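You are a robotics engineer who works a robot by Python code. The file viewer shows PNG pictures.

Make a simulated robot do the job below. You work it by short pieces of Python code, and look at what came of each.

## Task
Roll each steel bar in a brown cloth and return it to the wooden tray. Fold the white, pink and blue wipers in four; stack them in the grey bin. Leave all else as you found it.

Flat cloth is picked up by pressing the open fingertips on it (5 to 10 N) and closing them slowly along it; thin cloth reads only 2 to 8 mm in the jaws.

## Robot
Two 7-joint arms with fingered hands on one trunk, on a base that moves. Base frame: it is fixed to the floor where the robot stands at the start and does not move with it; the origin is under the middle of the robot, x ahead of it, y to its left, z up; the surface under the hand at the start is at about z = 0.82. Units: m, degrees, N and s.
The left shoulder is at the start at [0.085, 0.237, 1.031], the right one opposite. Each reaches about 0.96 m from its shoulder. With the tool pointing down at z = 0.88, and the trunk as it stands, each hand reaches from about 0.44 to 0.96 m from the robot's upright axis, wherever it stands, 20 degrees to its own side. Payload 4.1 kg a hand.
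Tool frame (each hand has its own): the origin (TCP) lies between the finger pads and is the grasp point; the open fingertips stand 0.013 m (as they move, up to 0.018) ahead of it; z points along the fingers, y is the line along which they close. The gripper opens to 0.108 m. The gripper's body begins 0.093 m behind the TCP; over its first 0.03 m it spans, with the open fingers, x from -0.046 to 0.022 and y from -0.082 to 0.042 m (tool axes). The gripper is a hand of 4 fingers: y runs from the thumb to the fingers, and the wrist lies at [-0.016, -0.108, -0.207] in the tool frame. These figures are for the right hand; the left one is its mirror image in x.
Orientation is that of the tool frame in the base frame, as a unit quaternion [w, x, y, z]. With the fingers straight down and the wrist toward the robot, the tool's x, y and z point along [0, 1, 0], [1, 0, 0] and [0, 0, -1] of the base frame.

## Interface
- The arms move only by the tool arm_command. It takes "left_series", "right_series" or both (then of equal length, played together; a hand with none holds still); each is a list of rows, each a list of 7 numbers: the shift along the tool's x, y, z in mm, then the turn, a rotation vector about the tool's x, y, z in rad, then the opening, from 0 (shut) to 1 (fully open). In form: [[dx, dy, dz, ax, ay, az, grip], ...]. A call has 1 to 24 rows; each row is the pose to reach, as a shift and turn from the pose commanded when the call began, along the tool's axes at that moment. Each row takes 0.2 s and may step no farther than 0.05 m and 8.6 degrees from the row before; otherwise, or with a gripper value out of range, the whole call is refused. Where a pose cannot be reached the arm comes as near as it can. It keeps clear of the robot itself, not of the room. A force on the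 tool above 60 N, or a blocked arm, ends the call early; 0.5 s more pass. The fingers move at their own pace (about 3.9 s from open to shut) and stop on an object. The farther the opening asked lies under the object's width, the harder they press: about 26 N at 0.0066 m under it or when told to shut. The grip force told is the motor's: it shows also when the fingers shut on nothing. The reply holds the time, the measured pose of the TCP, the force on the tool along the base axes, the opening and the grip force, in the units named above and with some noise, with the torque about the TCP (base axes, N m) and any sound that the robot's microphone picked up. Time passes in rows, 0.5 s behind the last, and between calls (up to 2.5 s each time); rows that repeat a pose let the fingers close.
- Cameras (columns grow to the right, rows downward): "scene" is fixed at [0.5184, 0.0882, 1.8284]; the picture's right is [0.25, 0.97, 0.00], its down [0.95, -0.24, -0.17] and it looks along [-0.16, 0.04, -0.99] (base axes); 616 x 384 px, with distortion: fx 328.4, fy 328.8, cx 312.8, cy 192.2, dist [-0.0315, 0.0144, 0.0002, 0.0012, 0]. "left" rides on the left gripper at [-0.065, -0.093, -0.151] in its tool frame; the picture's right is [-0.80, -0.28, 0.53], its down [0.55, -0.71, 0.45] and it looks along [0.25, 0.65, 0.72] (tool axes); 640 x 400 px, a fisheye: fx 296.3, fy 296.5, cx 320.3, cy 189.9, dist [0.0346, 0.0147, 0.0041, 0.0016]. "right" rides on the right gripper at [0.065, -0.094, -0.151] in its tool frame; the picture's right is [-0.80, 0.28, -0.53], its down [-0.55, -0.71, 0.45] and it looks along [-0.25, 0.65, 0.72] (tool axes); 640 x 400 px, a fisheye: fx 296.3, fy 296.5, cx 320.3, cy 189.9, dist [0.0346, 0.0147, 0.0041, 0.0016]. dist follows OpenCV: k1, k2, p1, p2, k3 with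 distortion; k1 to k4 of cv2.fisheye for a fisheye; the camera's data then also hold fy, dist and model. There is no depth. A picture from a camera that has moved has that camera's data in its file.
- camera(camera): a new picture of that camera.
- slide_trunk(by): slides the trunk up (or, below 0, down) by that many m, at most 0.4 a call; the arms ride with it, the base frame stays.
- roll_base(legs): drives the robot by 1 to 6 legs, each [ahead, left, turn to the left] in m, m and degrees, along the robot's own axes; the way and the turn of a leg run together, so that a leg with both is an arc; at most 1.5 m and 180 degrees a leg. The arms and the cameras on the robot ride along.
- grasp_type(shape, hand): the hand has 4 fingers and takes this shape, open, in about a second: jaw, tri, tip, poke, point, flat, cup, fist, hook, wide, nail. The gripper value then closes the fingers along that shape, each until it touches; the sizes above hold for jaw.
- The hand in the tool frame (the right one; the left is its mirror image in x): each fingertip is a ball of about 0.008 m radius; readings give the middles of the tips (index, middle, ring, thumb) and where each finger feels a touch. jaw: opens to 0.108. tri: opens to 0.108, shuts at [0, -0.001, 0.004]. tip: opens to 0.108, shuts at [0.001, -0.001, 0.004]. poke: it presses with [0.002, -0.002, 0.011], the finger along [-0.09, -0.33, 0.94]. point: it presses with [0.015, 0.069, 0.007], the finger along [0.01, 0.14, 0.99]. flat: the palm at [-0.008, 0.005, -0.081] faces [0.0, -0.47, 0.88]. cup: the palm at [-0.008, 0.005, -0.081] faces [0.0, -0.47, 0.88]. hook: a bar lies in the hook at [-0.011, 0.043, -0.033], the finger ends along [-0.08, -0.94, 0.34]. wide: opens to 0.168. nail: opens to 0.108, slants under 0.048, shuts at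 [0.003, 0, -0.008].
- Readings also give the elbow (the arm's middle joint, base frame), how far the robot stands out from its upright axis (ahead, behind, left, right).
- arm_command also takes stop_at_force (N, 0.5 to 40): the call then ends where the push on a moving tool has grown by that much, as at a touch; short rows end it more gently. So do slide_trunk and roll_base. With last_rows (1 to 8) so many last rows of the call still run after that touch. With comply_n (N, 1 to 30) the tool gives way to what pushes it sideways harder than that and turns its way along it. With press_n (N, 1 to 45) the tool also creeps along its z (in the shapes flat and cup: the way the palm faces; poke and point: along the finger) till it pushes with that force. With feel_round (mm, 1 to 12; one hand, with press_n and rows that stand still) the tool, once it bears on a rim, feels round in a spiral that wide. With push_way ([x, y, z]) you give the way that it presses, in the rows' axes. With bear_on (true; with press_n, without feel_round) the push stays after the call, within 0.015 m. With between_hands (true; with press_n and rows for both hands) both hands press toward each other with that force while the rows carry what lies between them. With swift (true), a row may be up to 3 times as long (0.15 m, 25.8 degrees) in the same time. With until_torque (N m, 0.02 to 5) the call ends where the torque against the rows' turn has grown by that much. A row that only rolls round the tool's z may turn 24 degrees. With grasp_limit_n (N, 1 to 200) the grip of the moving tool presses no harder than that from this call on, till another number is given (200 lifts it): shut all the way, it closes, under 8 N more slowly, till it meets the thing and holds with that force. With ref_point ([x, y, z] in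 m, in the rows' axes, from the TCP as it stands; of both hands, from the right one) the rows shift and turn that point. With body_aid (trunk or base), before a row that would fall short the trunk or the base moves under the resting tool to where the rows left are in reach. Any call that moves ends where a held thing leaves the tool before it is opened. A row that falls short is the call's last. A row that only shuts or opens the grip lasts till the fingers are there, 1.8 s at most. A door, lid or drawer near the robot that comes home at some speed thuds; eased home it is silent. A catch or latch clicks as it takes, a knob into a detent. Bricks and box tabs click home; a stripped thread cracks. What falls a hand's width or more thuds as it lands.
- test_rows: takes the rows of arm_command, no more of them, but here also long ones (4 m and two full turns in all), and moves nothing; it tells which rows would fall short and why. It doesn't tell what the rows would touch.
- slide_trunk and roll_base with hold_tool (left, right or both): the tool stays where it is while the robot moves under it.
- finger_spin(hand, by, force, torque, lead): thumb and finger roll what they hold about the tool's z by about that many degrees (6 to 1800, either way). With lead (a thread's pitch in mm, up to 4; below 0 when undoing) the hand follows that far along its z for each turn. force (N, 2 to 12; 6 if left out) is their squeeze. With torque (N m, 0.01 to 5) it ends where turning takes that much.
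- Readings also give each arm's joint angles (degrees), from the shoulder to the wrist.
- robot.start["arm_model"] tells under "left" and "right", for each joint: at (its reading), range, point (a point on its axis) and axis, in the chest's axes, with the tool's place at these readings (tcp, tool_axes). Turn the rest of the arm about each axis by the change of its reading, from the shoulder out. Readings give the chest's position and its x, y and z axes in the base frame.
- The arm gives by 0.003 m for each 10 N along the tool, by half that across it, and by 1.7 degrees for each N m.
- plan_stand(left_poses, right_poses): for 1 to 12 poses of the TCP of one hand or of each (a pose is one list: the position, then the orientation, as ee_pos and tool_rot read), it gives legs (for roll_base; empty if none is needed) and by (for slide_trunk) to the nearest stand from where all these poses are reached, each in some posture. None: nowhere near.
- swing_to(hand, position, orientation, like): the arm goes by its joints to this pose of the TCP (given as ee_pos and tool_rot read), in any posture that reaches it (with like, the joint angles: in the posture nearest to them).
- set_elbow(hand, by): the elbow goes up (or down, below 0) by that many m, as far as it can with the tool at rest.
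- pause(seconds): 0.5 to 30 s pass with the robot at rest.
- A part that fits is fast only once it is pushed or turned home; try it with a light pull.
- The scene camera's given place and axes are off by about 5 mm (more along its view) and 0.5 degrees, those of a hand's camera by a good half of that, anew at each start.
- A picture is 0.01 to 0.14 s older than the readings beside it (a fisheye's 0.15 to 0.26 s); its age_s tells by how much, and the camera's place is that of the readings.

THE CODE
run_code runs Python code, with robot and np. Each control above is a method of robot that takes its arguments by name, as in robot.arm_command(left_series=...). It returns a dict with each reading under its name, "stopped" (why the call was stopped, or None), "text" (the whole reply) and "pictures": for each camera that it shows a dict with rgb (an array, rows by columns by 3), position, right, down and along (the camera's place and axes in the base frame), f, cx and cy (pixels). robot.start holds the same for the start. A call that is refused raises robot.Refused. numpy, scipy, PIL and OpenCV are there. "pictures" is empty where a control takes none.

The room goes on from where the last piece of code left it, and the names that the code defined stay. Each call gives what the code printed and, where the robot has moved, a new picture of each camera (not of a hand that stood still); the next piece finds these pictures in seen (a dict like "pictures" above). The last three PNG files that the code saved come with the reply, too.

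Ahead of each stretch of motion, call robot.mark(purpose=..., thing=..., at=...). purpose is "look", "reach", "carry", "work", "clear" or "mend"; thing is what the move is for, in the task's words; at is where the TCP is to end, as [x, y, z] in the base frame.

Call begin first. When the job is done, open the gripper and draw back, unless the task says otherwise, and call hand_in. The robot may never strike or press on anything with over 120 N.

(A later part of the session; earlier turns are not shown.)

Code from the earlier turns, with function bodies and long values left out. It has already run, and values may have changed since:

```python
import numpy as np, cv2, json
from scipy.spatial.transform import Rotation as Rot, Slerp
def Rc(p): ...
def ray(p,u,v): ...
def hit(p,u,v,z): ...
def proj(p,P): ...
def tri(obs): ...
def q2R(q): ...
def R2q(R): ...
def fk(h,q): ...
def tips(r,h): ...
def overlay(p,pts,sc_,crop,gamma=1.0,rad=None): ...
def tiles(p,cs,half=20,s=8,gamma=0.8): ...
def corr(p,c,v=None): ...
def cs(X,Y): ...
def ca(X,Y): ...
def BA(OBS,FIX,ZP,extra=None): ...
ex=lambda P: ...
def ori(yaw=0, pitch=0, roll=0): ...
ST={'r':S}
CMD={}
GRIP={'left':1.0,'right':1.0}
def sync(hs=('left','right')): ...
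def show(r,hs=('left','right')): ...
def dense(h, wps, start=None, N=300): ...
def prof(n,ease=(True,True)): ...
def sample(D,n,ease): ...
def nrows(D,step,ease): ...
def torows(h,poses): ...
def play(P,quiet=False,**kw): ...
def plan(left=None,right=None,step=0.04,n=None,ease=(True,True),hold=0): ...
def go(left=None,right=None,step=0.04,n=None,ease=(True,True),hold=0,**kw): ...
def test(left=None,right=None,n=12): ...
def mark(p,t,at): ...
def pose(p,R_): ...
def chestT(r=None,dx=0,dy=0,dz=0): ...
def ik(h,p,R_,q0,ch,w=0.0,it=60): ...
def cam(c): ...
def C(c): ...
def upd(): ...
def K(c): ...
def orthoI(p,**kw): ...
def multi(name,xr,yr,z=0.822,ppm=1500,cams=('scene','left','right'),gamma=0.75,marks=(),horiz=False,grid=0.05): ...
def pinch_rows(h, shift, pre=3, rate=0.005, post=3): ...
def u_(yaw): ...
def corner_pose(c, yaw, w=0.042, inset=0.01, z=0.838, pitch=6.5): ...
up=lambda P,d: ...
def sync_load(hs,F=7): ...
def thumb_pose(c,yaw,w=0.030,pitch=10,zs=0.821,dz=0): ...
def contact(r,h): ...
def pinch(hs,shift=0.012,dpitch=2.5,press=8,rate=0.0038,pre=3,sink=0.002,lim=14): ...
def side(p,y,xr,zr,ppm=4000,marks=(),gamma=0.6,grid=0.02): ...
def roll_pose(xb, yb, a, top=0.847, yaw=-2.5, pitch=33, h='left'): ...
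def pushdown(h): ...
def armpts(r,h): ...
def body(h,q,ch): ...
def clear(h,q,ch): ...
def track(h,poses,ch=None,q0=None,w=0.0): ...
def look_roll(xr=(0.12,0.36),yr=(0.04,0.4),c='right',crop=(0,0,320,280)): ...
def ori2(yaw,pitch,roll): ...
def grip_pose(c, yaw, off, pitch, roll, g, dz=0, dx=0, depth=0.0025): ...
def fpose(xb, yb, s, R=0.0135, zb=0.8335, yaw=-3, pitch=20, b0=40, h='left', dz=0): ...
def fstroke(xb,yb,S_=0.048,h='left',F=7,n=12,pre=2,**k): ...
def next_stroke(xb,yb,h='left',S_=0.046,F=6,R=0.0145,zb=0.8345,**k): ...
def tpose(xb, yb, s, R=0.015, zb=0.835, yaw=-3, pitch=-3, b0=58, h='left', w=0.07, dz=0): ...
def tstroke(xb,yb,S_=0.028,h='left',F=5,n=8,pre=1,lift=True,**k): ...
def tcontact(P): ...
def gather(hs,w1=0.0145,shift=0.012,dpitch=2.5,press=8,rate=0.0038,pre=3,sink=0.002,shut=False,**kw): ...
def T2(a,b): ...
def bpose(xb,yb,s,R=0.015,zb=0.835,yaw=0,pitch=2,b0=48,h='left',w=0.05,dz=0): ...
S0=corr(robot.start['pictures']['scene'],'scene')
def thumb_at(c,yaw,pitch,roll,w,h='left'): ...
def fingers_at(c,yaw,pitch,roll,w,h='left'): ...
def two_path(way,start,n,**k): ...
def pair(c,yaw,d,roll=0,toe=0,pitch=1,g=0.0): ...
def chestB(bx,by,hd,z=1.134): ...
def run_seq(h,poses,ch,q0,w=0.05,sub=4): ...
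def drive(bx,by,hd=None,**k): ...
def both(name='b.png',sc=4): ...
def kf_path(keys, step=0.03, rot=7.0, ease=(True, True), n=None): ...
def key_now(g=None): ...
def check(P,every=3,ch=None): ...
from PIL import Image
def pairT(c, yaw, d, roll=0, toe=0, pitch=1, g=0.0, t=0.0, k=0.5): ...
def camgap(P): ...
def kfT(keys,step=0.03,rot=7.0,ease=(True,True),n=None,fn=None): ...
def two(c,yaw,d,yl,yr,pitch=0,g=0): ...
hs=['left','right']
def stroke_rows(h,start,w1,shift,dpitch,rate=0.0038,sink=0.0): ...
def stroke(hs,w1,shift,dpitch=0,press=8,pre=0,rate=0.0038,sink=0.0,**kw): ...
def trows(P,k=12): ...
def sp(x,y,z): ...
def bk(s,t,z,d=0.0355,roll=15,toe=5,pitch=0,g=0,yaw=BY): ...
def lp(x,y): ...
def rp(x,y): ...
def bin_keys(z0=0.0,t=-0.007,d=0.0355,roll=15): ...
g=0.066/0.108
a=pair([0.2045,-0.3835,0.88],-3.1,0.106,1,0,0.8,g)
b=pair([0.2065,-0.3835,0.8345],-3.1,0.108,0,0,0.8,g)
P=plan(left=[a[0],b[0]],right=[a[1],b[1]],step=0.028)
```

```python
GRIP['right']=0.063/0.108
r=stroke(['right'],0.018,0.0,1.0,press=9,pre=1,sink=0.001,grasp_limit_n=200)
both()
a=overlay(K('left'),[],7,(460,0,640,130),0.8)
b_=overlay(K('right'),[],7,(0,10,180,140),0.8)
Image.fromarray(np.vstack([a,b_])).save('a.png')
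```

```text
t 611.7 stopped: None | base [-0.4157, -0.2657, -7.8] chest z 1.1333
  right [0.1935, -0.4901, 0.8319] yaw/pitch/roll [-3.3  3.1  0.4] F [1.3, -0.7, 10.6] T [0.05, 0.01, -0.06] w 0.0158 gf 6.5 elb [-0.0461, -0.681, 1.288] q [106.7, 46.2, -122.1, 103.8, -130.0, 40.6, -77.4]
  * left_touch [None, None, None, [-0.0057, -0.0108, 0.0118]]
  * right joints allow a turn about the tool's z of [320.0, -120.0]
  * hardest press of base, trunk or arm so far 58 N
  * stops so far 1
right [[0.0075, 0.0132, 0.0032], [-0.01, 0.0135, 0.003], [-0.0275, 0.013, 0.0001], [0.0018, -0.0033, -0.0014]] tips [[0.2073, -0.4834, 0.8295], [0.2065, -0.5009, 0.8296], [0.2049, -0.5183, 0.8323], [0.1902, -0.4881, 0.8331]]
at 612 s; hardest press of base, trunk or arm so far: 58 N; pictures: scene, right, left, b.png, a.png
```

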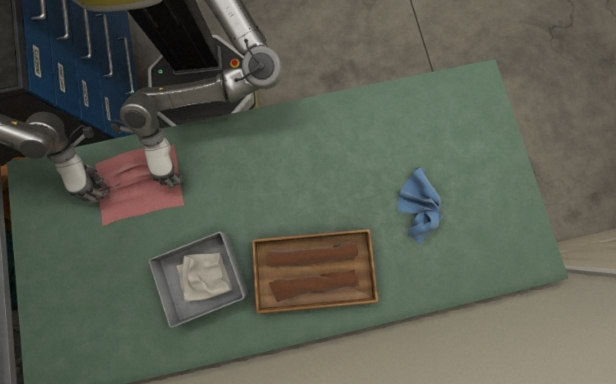

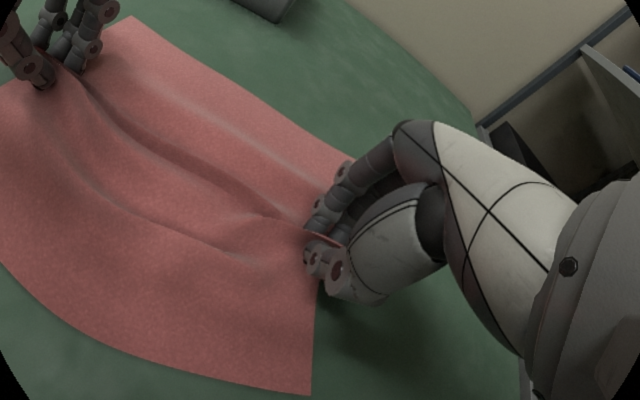

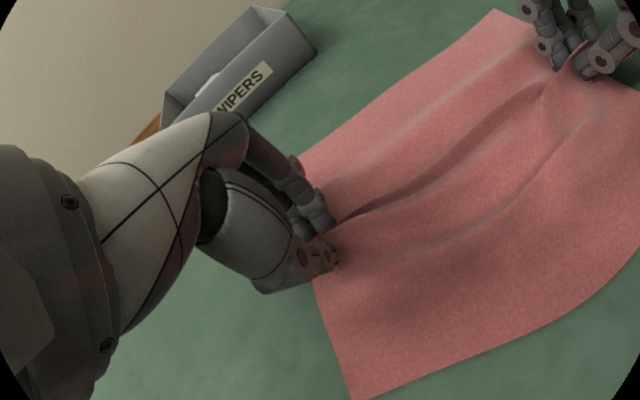

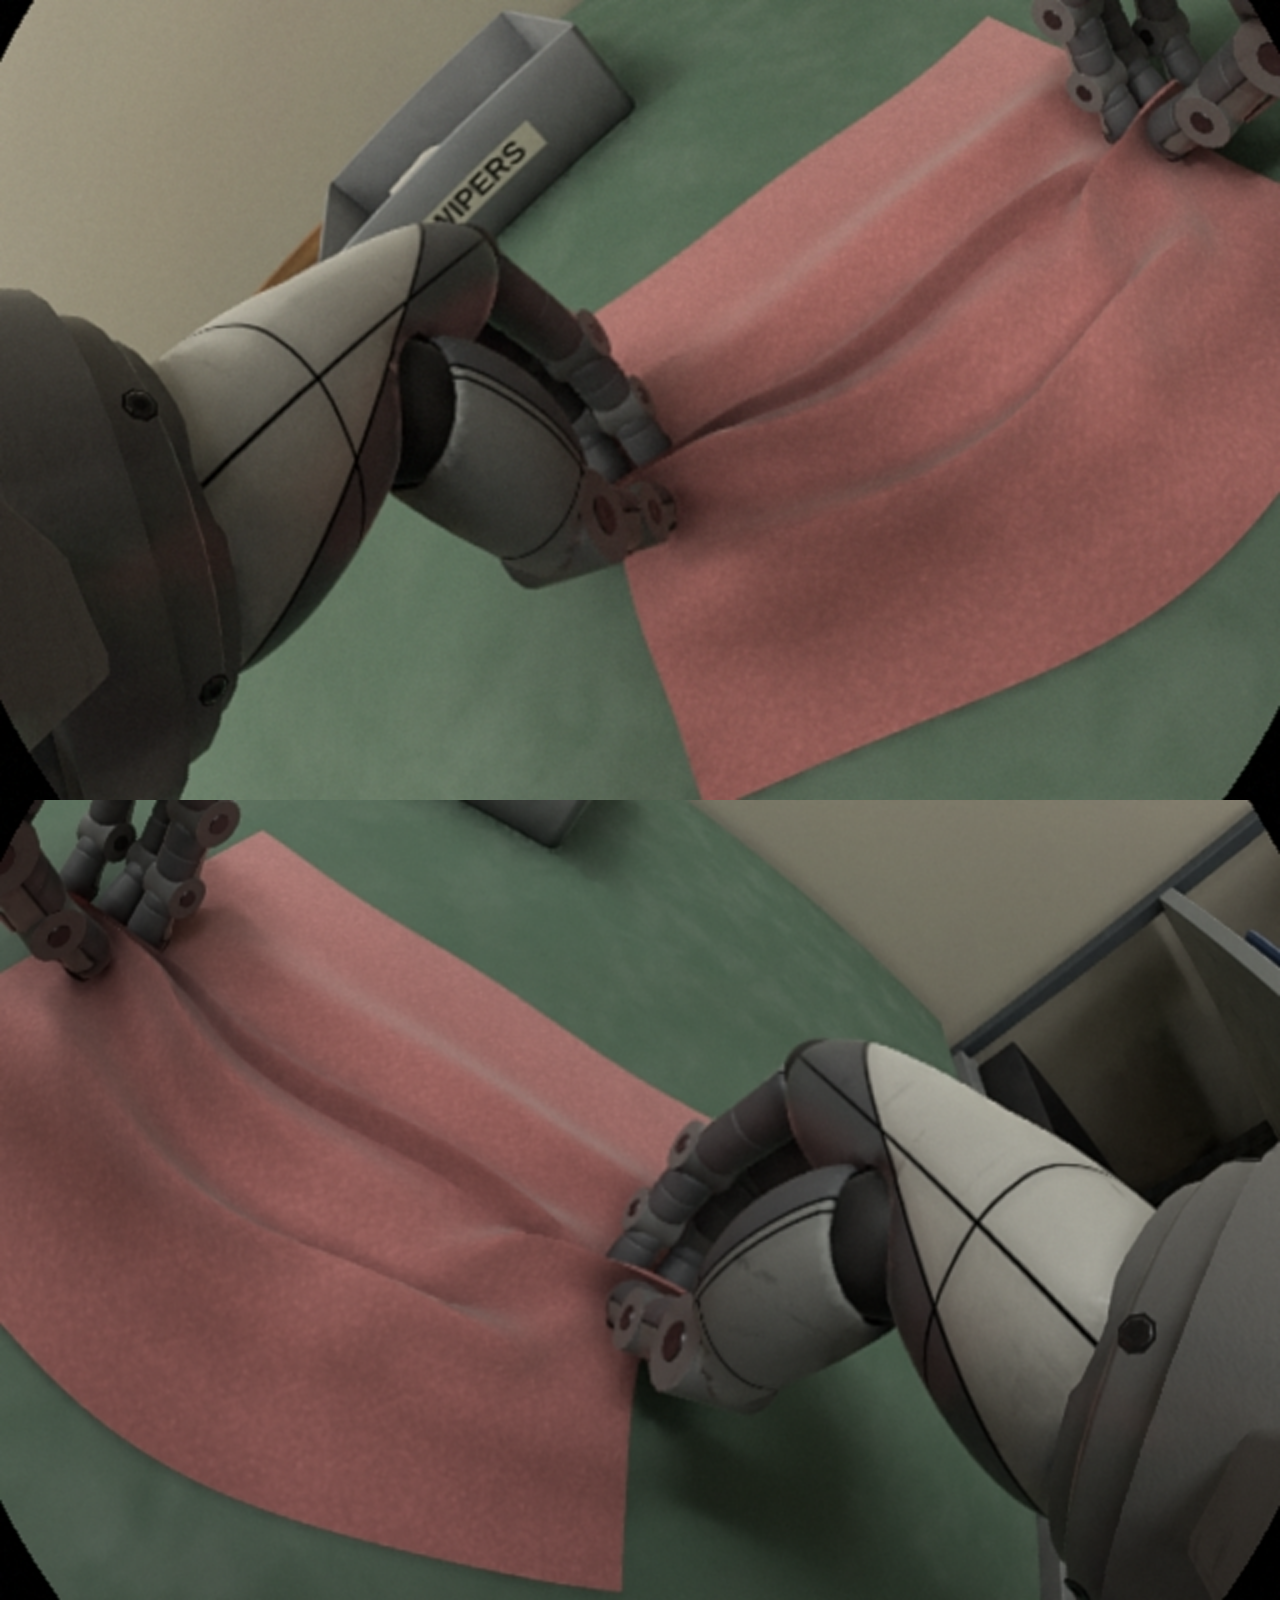

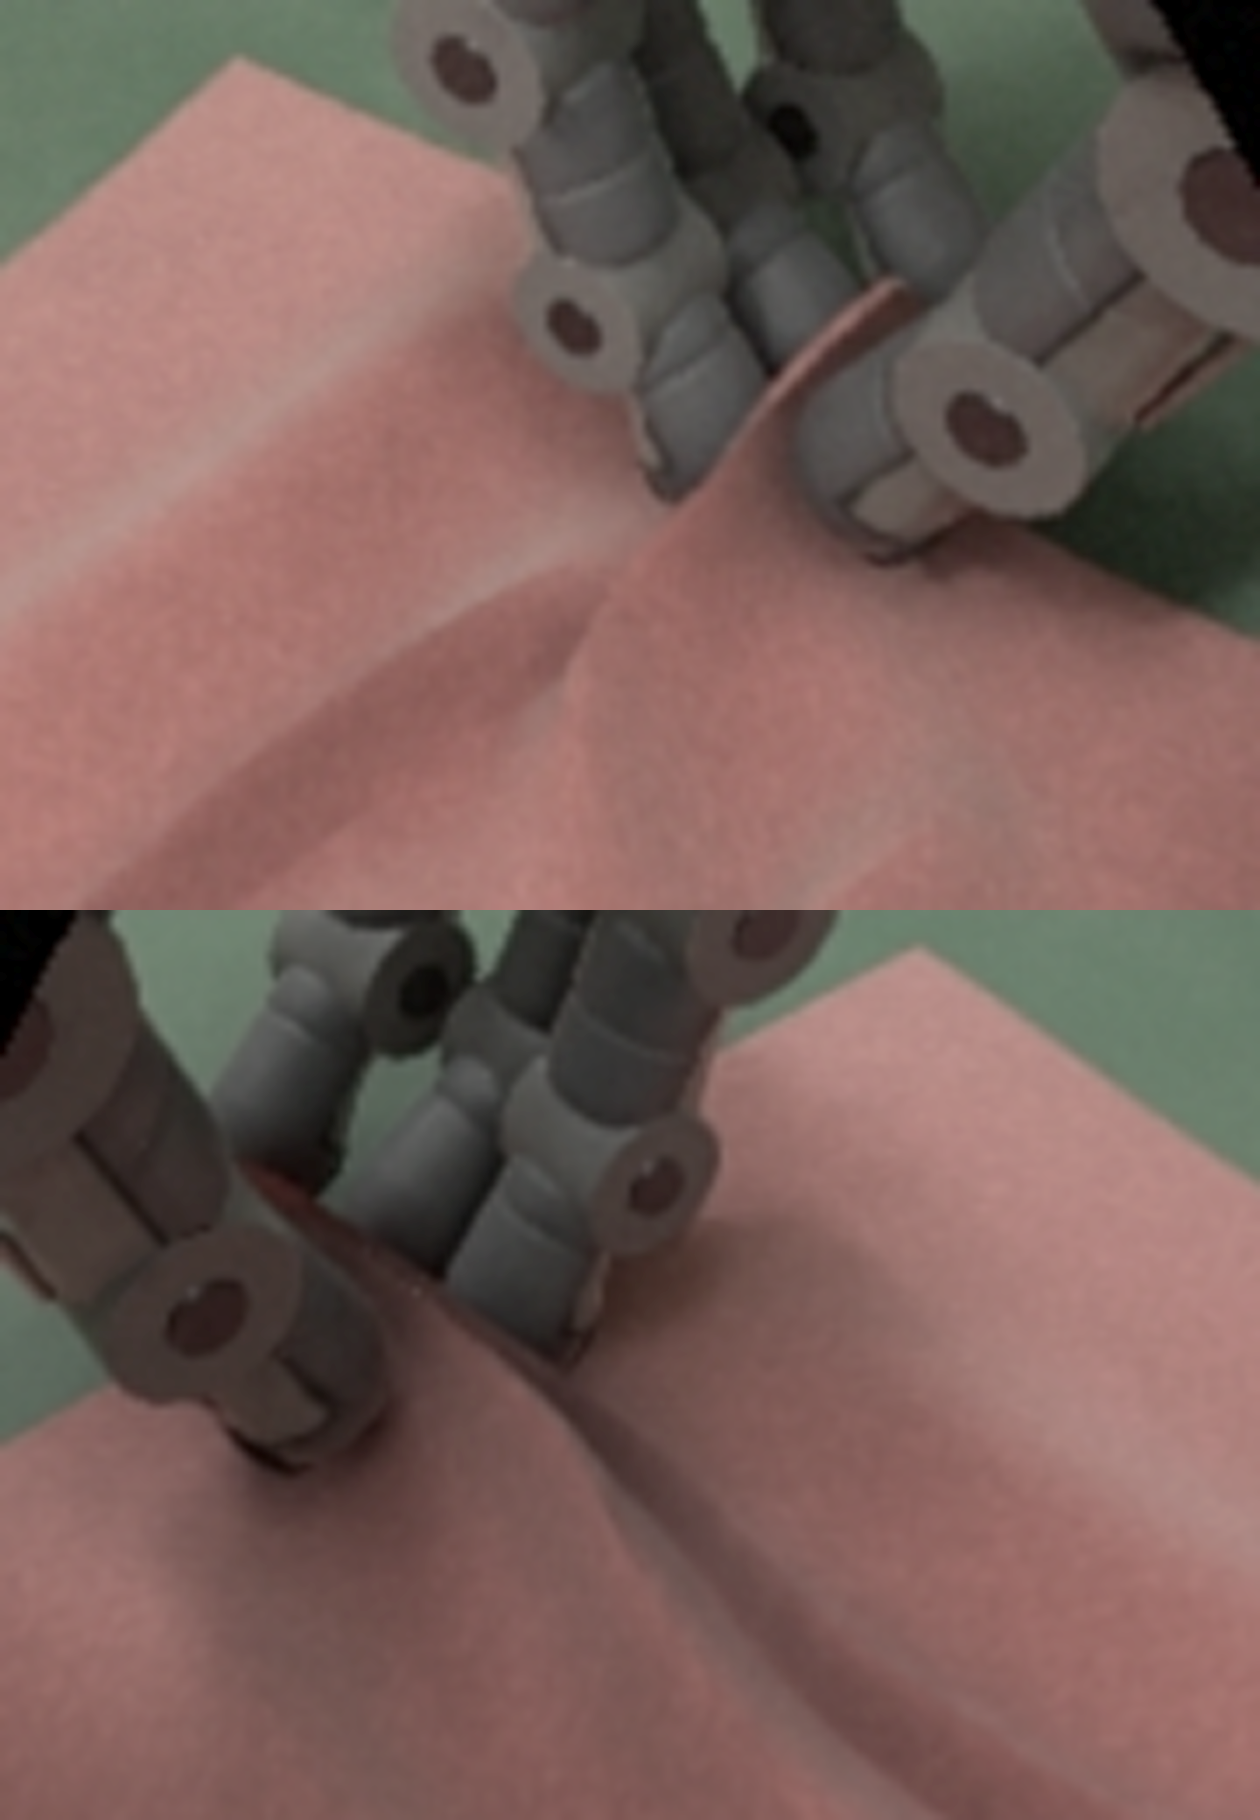

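```python
sync_load(['left'],8)
r=gather(hs,w1=0.018,shift=0,dpitch=0.7,press=7,pre=0,sink=0,shut=True,grasp_limit_n=14)
k=key_now(0); print(np.round(k,3))
P=kf_path([k,[k[0],k[1]+0.003,0.87,k[3],k[4],0,0,2,0],[0.2,-0.365,0.965,-8,k[4],0,0,0,0]],step=0.018)
mark('work','pink wiper',P['right'][-1][0])
r=play(P); both()
```

```text
t 613.3 stopped: None | base [-0.4157, -0.2656, -7.8] chest z 1.1332
  left [0.2056, -0.2751, 0.8317] yaw/pitch/roll [-3.   3.  -0.2] F [2.0, 2.7, 7.4] T [-0.36, 0.1, -0.08] w 0.0101 gf 13.9 elb [0.036, 0.085, 1.012] q [59.3, 40.9, -72.8, 118.6, 27.3, -90.4, 92.7]
  right [0.194, -0.49, 0.8325] yaw/pitch/roll [-3.3  4.   0.3] F [0.4, -1.7, 7.5] T [0.3, 0.03, 0.04] w 0.012 gf 14.3 elb [-0.047, -0.683, 1.287] q [106.4, 46.5, -121.5, 104.8, -131.8, 41.8, -76.1]
  * left_mean force [1.97, 2.48, 7.3]
  * right_mean force [0.62, -1.14, 7.13]
  * left joints allow a turn about the tool's z of [250.0, -80.0]
  * right joints allow a turn about the tool's z of [320.0, -120.0]
  * hardest press of base, trunk or arm so far 58 N
  * stops so far 1
left [[-0.0077, 0.0104, 0.0039], [0.01, 0.0113, 0.0037], [0.0279, 0.0088, 0.0002], [-0.0015, -0.005, 0.0012]] tips z [0.8284 0.8286 0.8319 0.8302]
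right [[0.0078, 0.0118, 0.0033], [-0.0098, 0.0137, 0.0035], [-0.0266, 0.0075, 0.0001], [0.0021, -0.0041, -0.0001]] tips z [0.8301 0.8299 0.8328 0.8323]
[ 0.2   -0.383  0.83  -3.09   0.108  0.222 -0.155  3.525  0.   ]
t 616.0 stopped: None | base [-0.4157, -0.2657, -7.8] chest z 1.1339
  left [0.2156, -0.2589, 0.9631] yaw/pitch/roll [-8.1 -0.1  0.4] F [-0.2, 1.9, -1.5] T [-0.46, -0.12, -0.12] w 0.0061 gf 14.2 elb [0.052, 0.1, 1.094] q [69.3, 47.1, -61.1, 122.9, 47.6, -94.5, 83.0]
  right [0.1856, -0.4715, 0.9637] yaw/pitch/roll [-7.7 -0.3 -0. ] F [-1.9, 1.0, -0.8] T [0.01, -0.22, -0.11] w 0.011 gf 14.1 elb [-0.094, -0.672, 1.381] q [122.8, 50.2, -124.2, 104.0, -101.2, 42.2, -95.2]
  * left joints allow a turn about the tool's z of [240.0, -90.0]
  * right joints allow a turn about the tool's z of [310.0, -40.0]
  * hardest press of base, trunk or arm so far 58 N
  * stops so far 1
at 617 s; hardest press of base, trunk or arm so far: 58 N; pictures: scene, right, left, b.png
```

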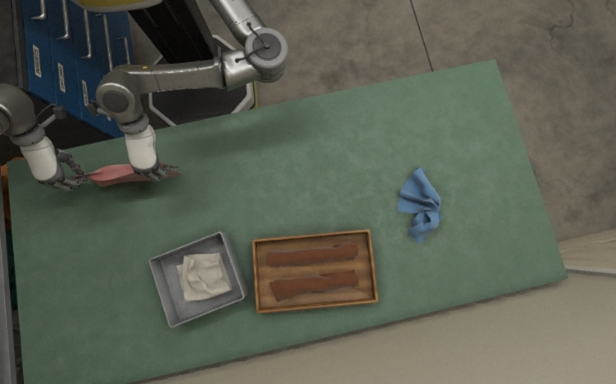

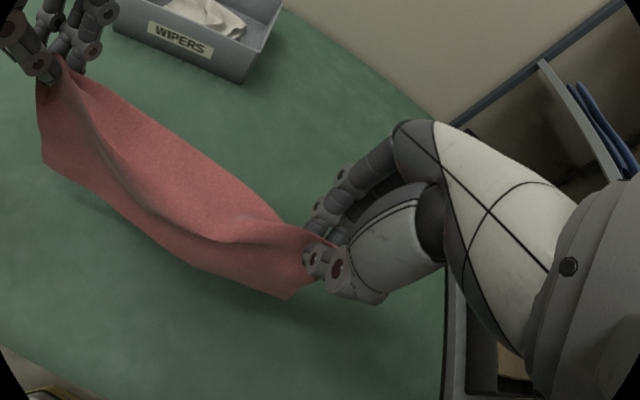

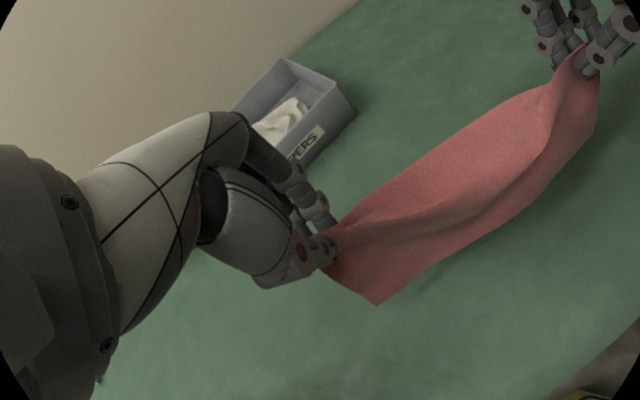

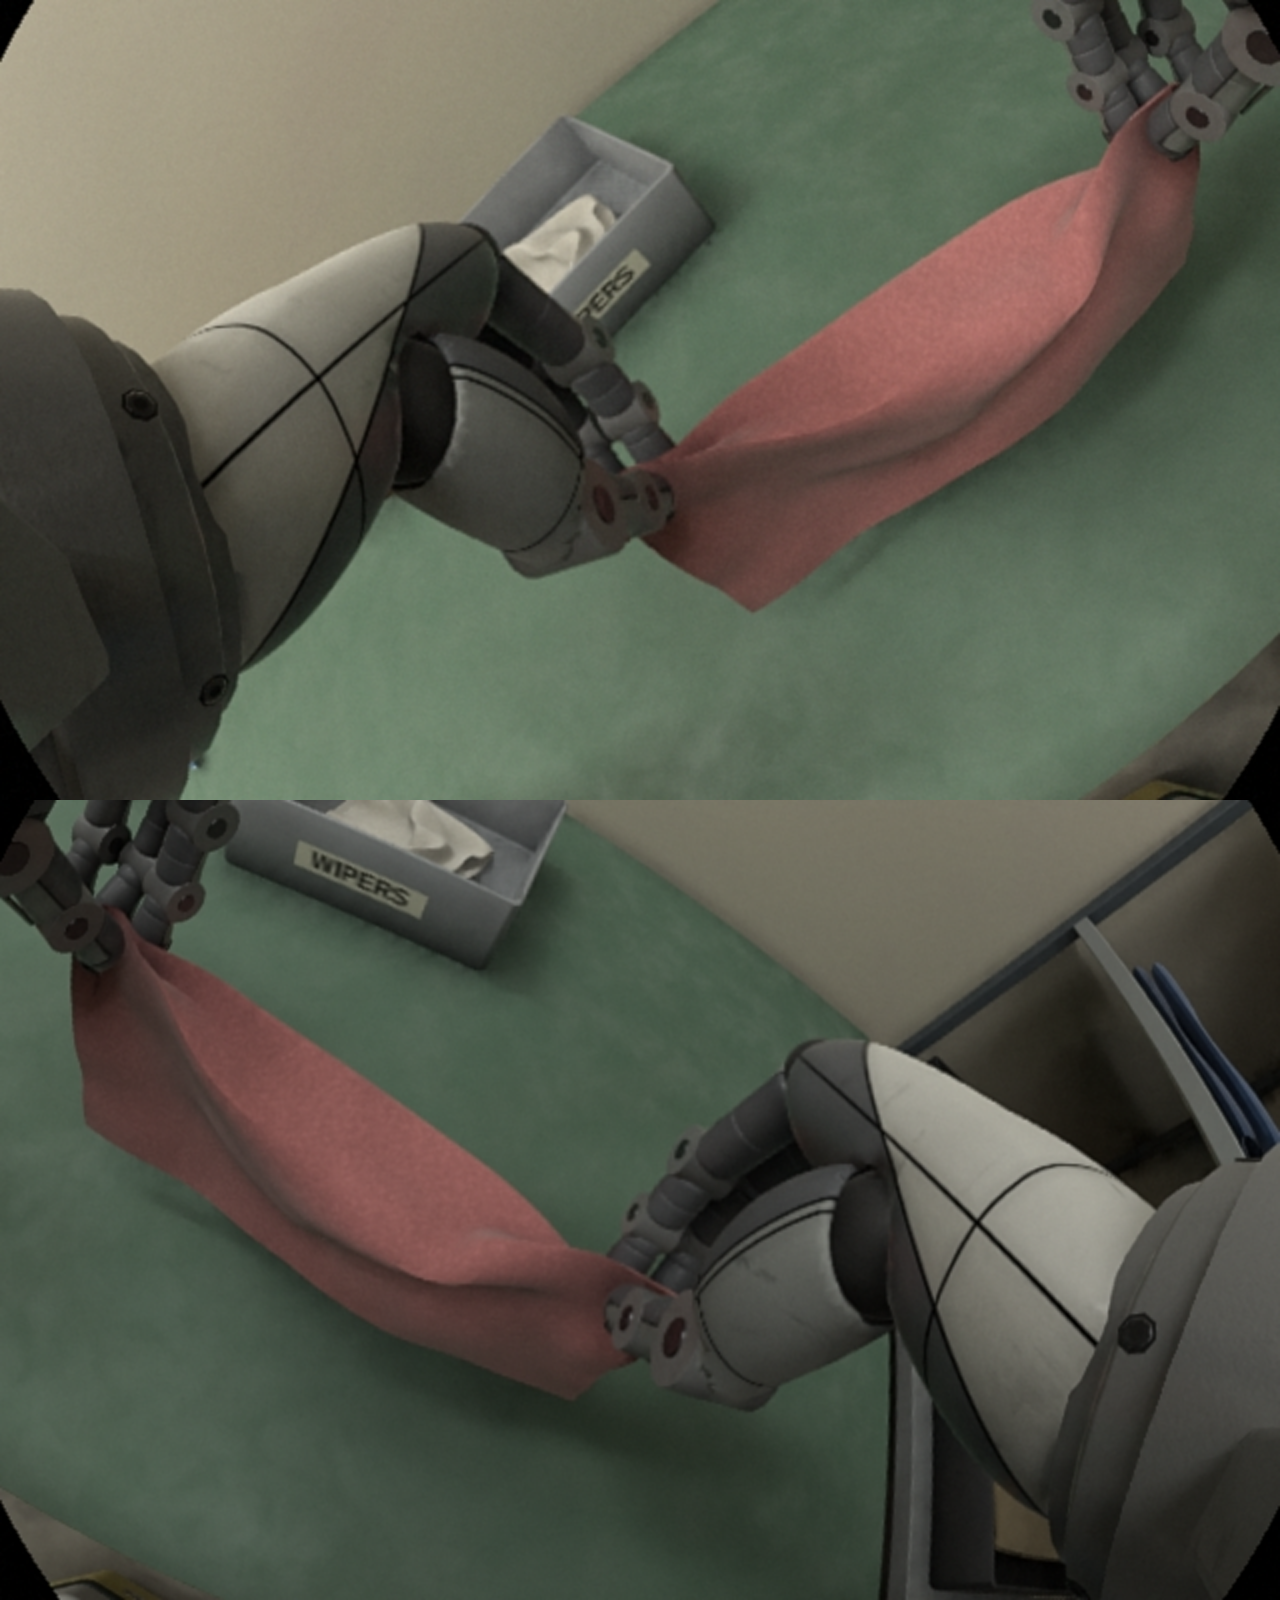

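```python
def rel(key,b0=(-0.441,0.3558,-0.9)):
    x,y,h=ST['r']['robot x, y, heading']; dh=h-b0[2]
    v=Rot.from_euler('z',dh,degrees=True).apply([key[0]-b0[0],key[1]-b0[1],0]); k=list(key); k[0]=x+v[0]; k[1]=y+v[1]; k[3]+=dh; return k
k0=key_now(0); d=0.1085
base_keys=[[0.185,0.39,0.975,-38,d,0,0,0,0],[0.175,0.497,0.968,-76,d,0,0,0,0],[0.179,0.490,0.94,-80,d,0,0,-2,0],[0.190,0.425,0.885,-80,d,0,0,-10,0],[0.200,0.37,0.86,-80,d,0,0,-17,0],[0.208,0.325,0.85,-80,d,0,0,-22,0]]
keys=[k0]+[rel(k) for k in base_keys]; print(np.round(keys,3))
P=kf_path(keys,step=0.027); print(len(P['left']),camgap(P)); check(P); trows(P)
```

```text
[[  0.2    -0.365   0.965  -8.      0.108   0.      0.     -0.      0.   ]
 [  0.21   -0.307   0.975 -44.9     0.108   0.      0.      0.      0.   ]
 [  0.213  -0.2     0.968 -82.9     0.108   0.      0.      0.      0.   ]
 [  0.216  -0.207   0.94  -86.9     0.108   0.      0.     -2.      0.   ]
 [  0.219  -0.273   0.885 -86.9     0.108   0.      0.    -10.      0.   ]
 [  0.222  -0.329   0.86  -86.9     0.108   0.      0.    -17.      0.   ]
 [  0.225  -0.374   0.85  -86.9     0.108   0.      0.    -22.      0.   ]]
22 0.0854261378314358
left err 0.0000 margin [(23, 3), (30, 3), (40, 3), (47, 5), (44, 5), (43, 5), (30, 3), (26, 3)] clear 0.14 [ 84.  15. -69.  46.  91. -76. -34.]
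right err 0.0000 margin [(28, 2), (36, 5), (27, 5), (19, 5), (22, 5), (29, 5), (38, 2), (40, 5)] clear 0.183 [ 100.   36. -105.   94.  -83.   75.  -28.]
every row is in reach
left fingertips at the last pose, as now bent (base frame): [[0.324, -0.378, 0.84], [0.343, -0.377, 0.841], [0.361, -0.373, 0.845], [0.33, -0.365, 0.848]]
right fingertips at the last pose, as now bent (base frame): [[0.124, -0.391, 0.841], [0.107, -0.392, 0.841], [0.089, -0.39, 0.846], [0.117, -0.377, 0.85]]
at 617 s; hardest press of base, trunk or arm so far: 58 N; pictures: scene
```

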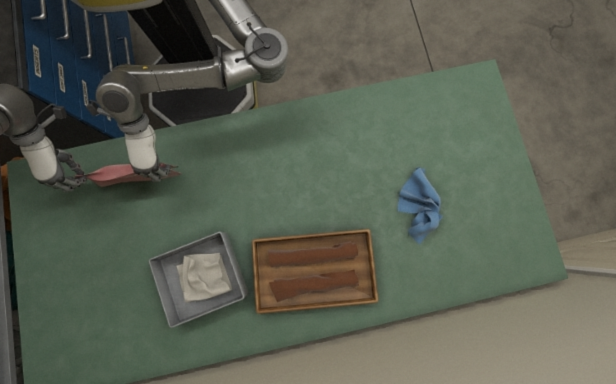

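```python
mark('work','pink wiper',P['right'][-1][0])
r=play(P); both(); multi('m.png',(0.06,0.40),(-0.47,-0.17),z=0.824,ppm=1600,horiz=True)
```

```text
t 622.8 stopped: None | base [-0.4157, -0.2657, -7.8] chest z 1.1341
  left [0.3329, -0.3686, 0.8467] yaw/pitch/roll [-86.9 -22.3  -0.3] F [1.0, 1.4, -0.4] T [-0.38, 0.14, -0.04] w 0.0064 gf 13.8 elb [0.072, -0.135, 1.103] q [82.7, 14.0, -66.5, 45.6, 87.9, -76.8, -33.9]
  right [0.1154, -0.3811, 0.8489] yaw/pitch/roll [-86.7 -21.9  -0.3] F [-0.2, -0.2, -1.5] T [0.11, 0.07, 0.11] w 0.0102 gf 13.9 elb [-0.01, -0.616, 1.265] q [104.5, 35.0, -111.2, 94.0, -79.0, 69.7, -28.4]
  * left joints allow a turn about the tool's z of [0.0, -20.0]
  * right joints allow a turn about the tool's z of [50.0, -240.0]
  * hardest press of base, trunk or arm so far 58 N
  * stops so far 1
at 623 s; hardest press of base, trunk or arm so far: 58 N; pictures: scene, right, left, b.png, m.png
```

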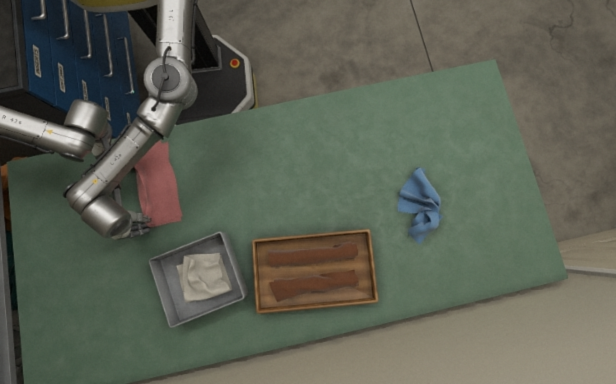

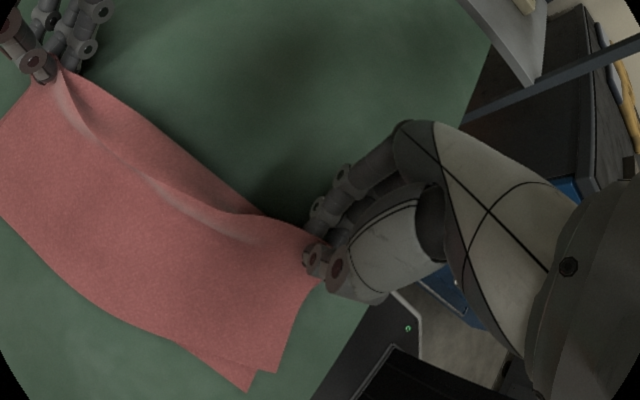

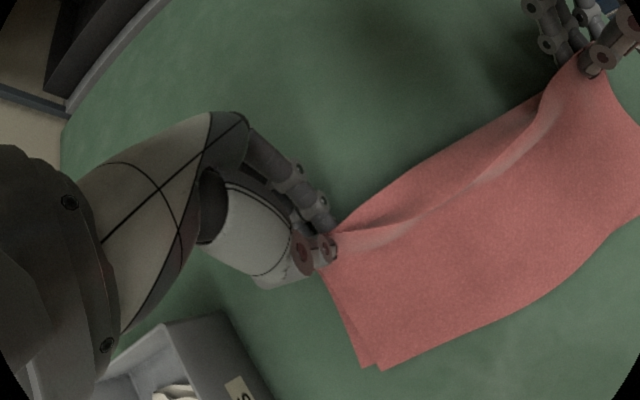

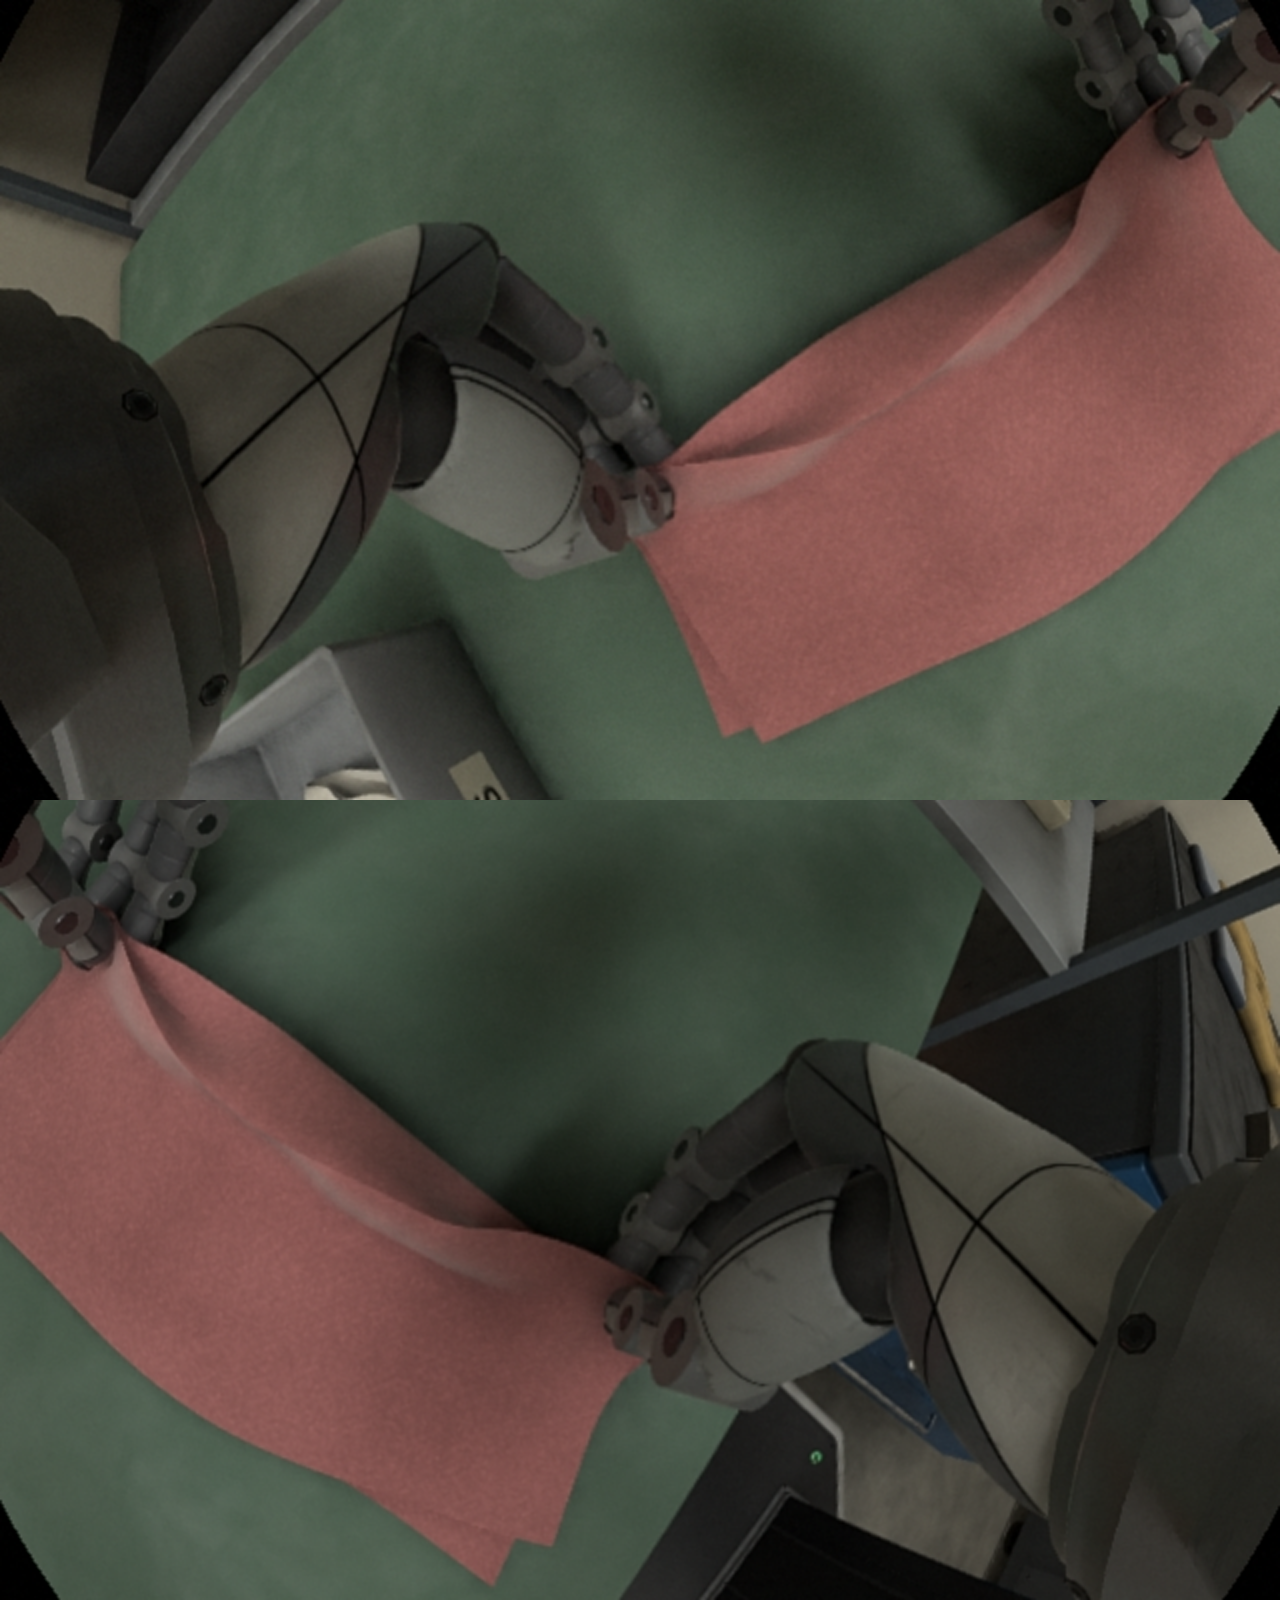

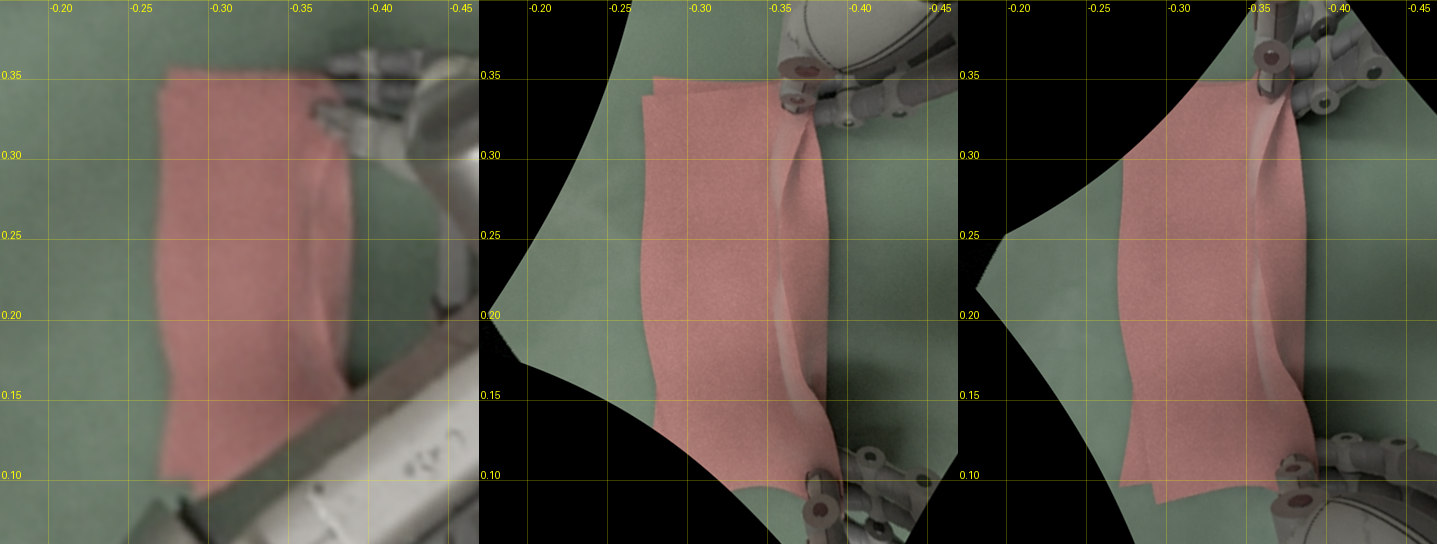

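```python
both(); multi('m.png',(0.0,0.45),(-0.55,-0.15),z=0.825,ppm=1500,cams=('scene',))
Image.fromarray(overlay(K('scene'),[],2,(0,0,616,384),1.0)).save('s.png')
print(key_now(0)); show(ST['r'])
```

```text
[np.float64(0.2248993002761031), np.float64(-0.3742457345351129), np.float64(0.8499999999999999), np.float64(-86.9), np.float64(0.1085), np.float64(0.0), np.float64(0.0), np.float64(-21.999999999999993), 0]
t 622.8 stopped: None | base [-0.4157, -0.2657, -7.8] chest z 1.1341
  left [0.3329, -0.3686, 0.8467] yaw/pitch/roll [-86.9 -22.3  -0.3] F [1.0, 1.4, -0.4] T [-0.38, 0.14, -0.04] w 0.0064 gf 13.8 elb [0.072, -0.135, 1.103] q [82.7, 14.0, -66.5, 45.6, 87.9, -76.8, -33.9]
  right [0.1154, -0.3811, 0.8489] yaw/pitch/roll [-86.7 -21.9  -0.3] F [-0.2, -0.2, -1.5] T [0.11, 0.07, 0.11] w 0.0102 gf 13.9 elb [-0.01, -0.616, 1.265] q [104.5, 35.0, -111.2, 94.0, -79.0, 69.7, -28.4]
  * left joints allow a turn about the tool's z of [0.0, -20.0]
  * right joints allow a turn about the tool's z of [50.0, -240.0]
  * hardest press of base, trunk or arm so far 58 N
  * stops so far 1
at 623 s; hardest press of base, trunk or arm so far: 58 N; pictures: b.png, m.png, s.png
```

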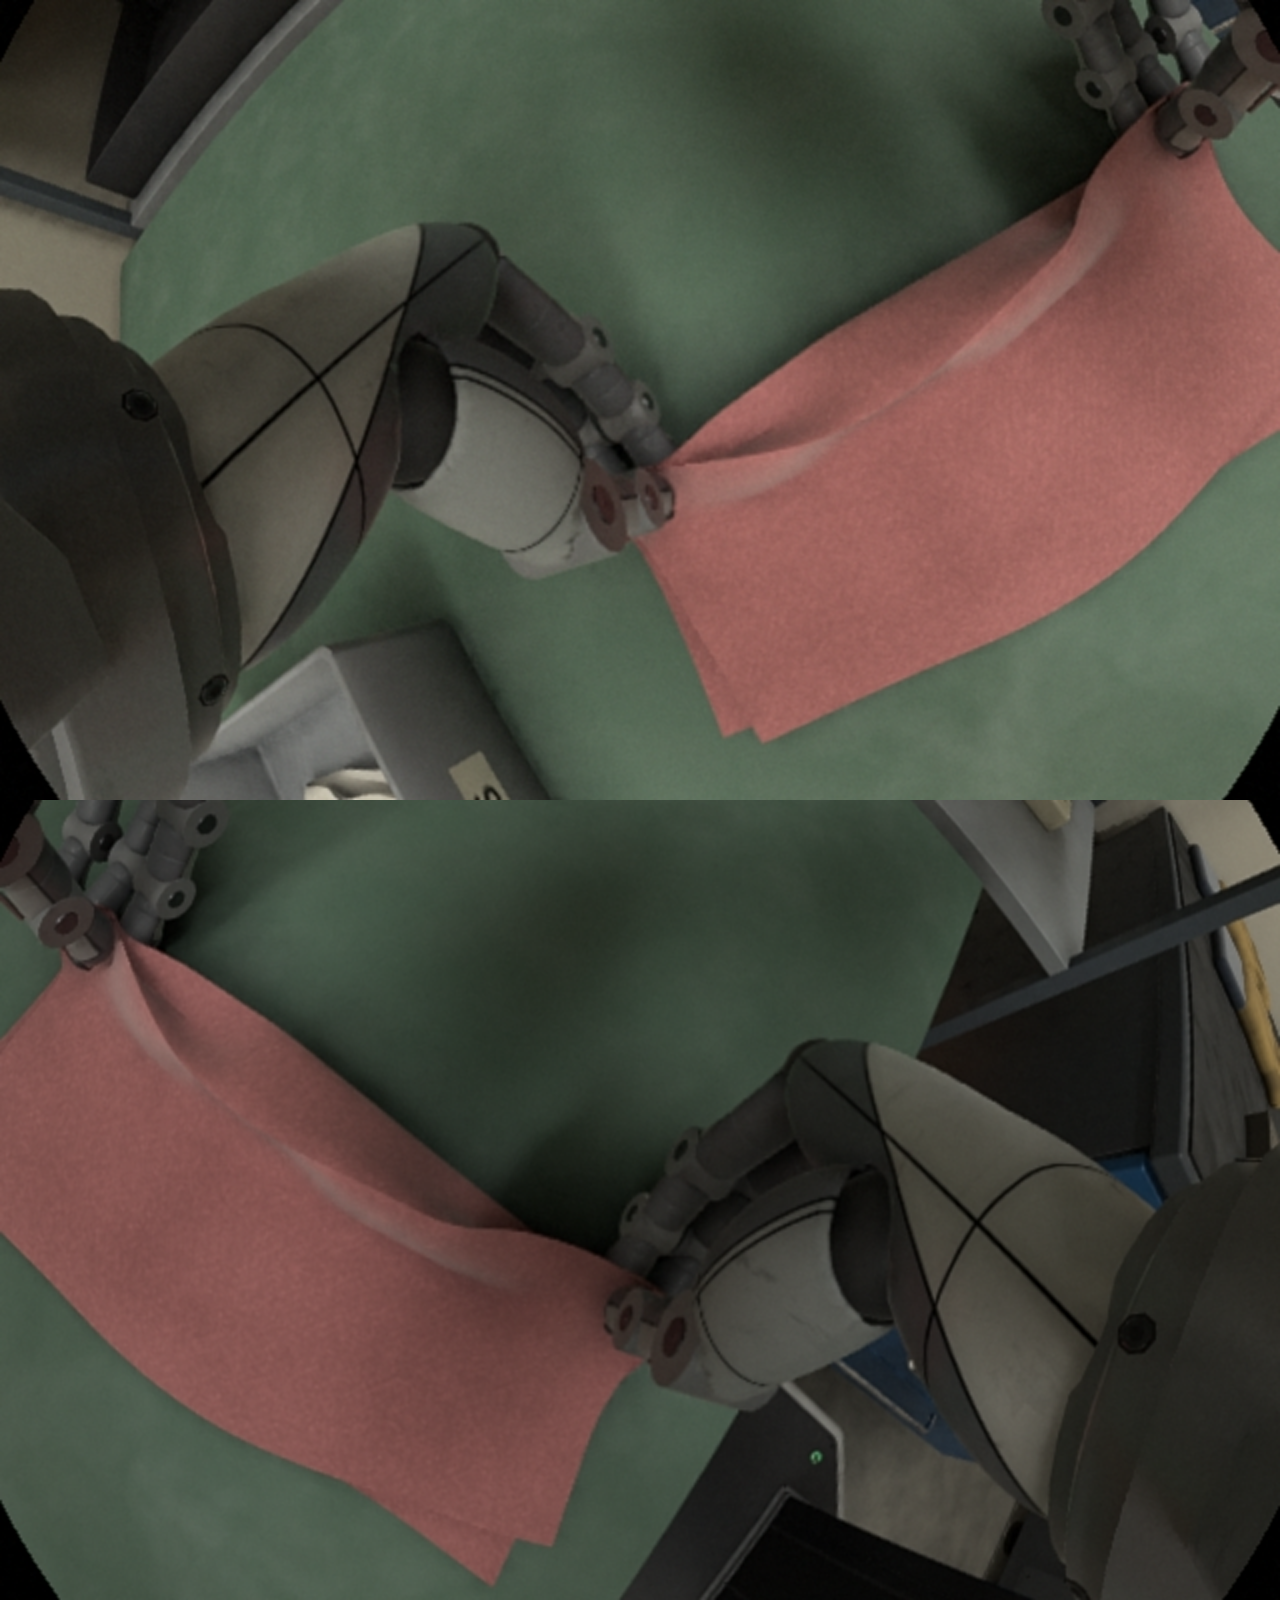

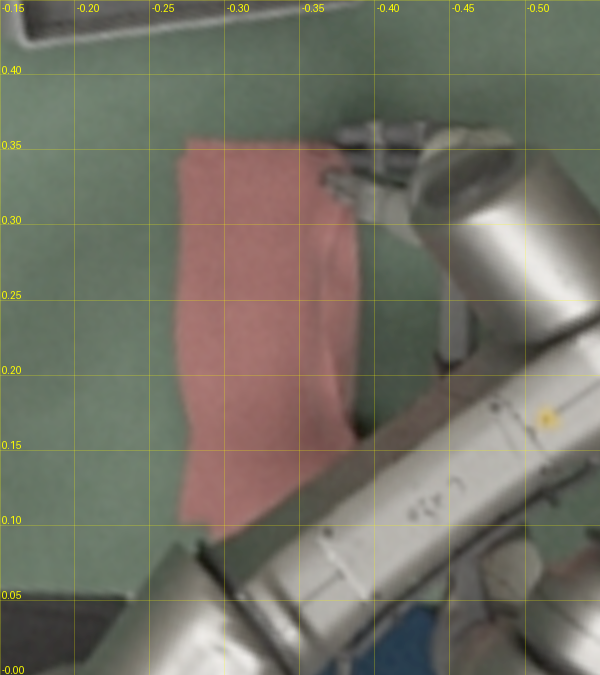

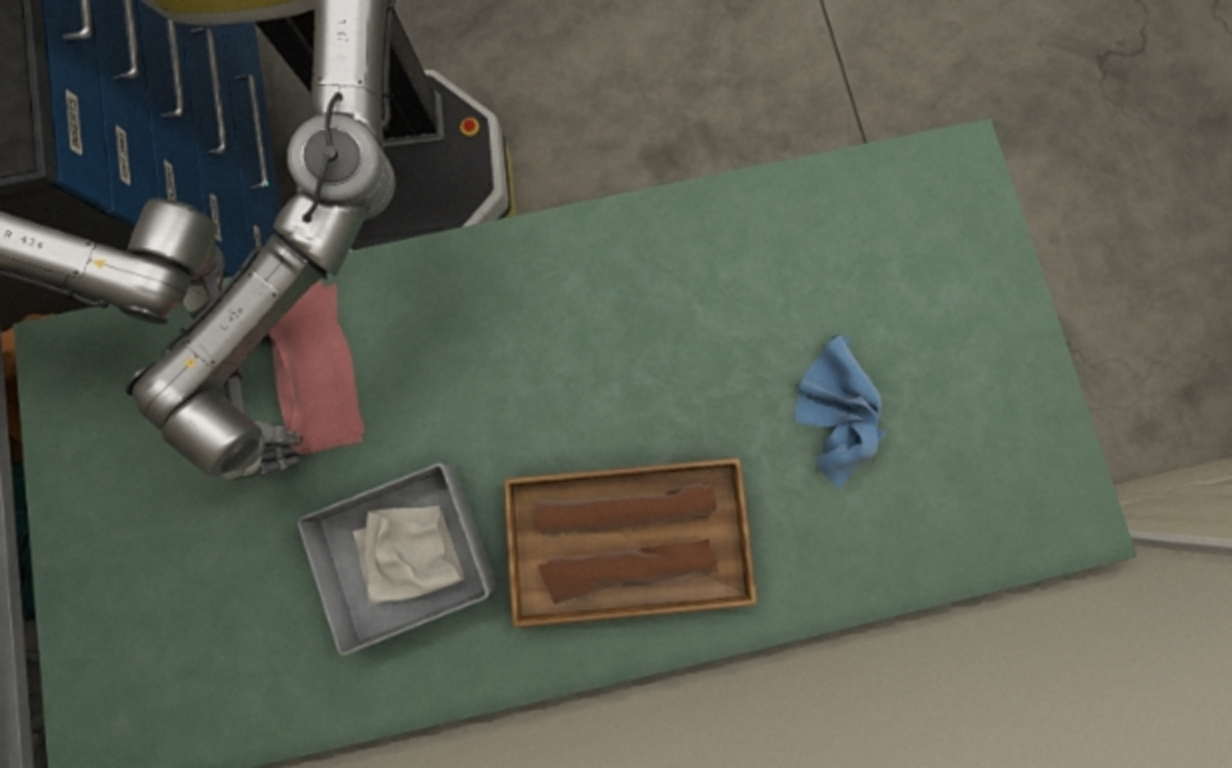

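```python
k=key_now(0); c=np.array(k[:3]); yaw=k[3]; u=u_(yaw); Z=np.array([0,0,1.])
cen=np.array([0.22,-0.335,0.885])
keys=[k,[*(c+u*.012-.003*Z),yaw,.107,0,0,-20,.27],[*(c+u*.028-.002*Z),yaw,.107,0,0,-12,.34],[*(c+u*.03+.04*Z),yaw+4,.105,1,0,-6,.42],[0.222,-0.36,.91,yaw+45,.07,7,2,0,.55],[*cen,1,.042,13,5,1.4,.62]]
P=kf_path(keys,step=.03,rot=7.5); print(len(P['left']),camgap(P)); check(P); trows(P)
```

```text
21 0.04139489377201735
left err 0.0000 margin [(26, 3), (27, 3), (41, 5), (48, 7), (35, 3), (26, 3), (24, 3), (24, 3)] clear 0.133 [ 59.  44. -64. 120.  34. -82.  93.]
right err 0.0000 margin [(37, 2), (37, 5), (30, 5), (33, 5), (40, 3), (38, 7), (25, 7), (25, 7)] clear 0.176 [  96.   48.  -99.   96. -113.   38. -104.]
every row is in reach
left fingertips at the last pose, as now bent (base frame): [[0.229, -0.304, 0.881], [0.23, -0.285, 0.878], [0.227, -0.267, 0.877], [0.215, -0.295, 0.882]]
right fingertips at the last pose, as now bent (base frame): [[0.23, -0.368, 0.882], [0.233, -0.385, 0.877], [0.231, -0.403, 0.877], [0.216, -0.376, 0.883]]
at 623 s; hardest press of base, trunk or arm so far: 58 N; pictures: scene
```

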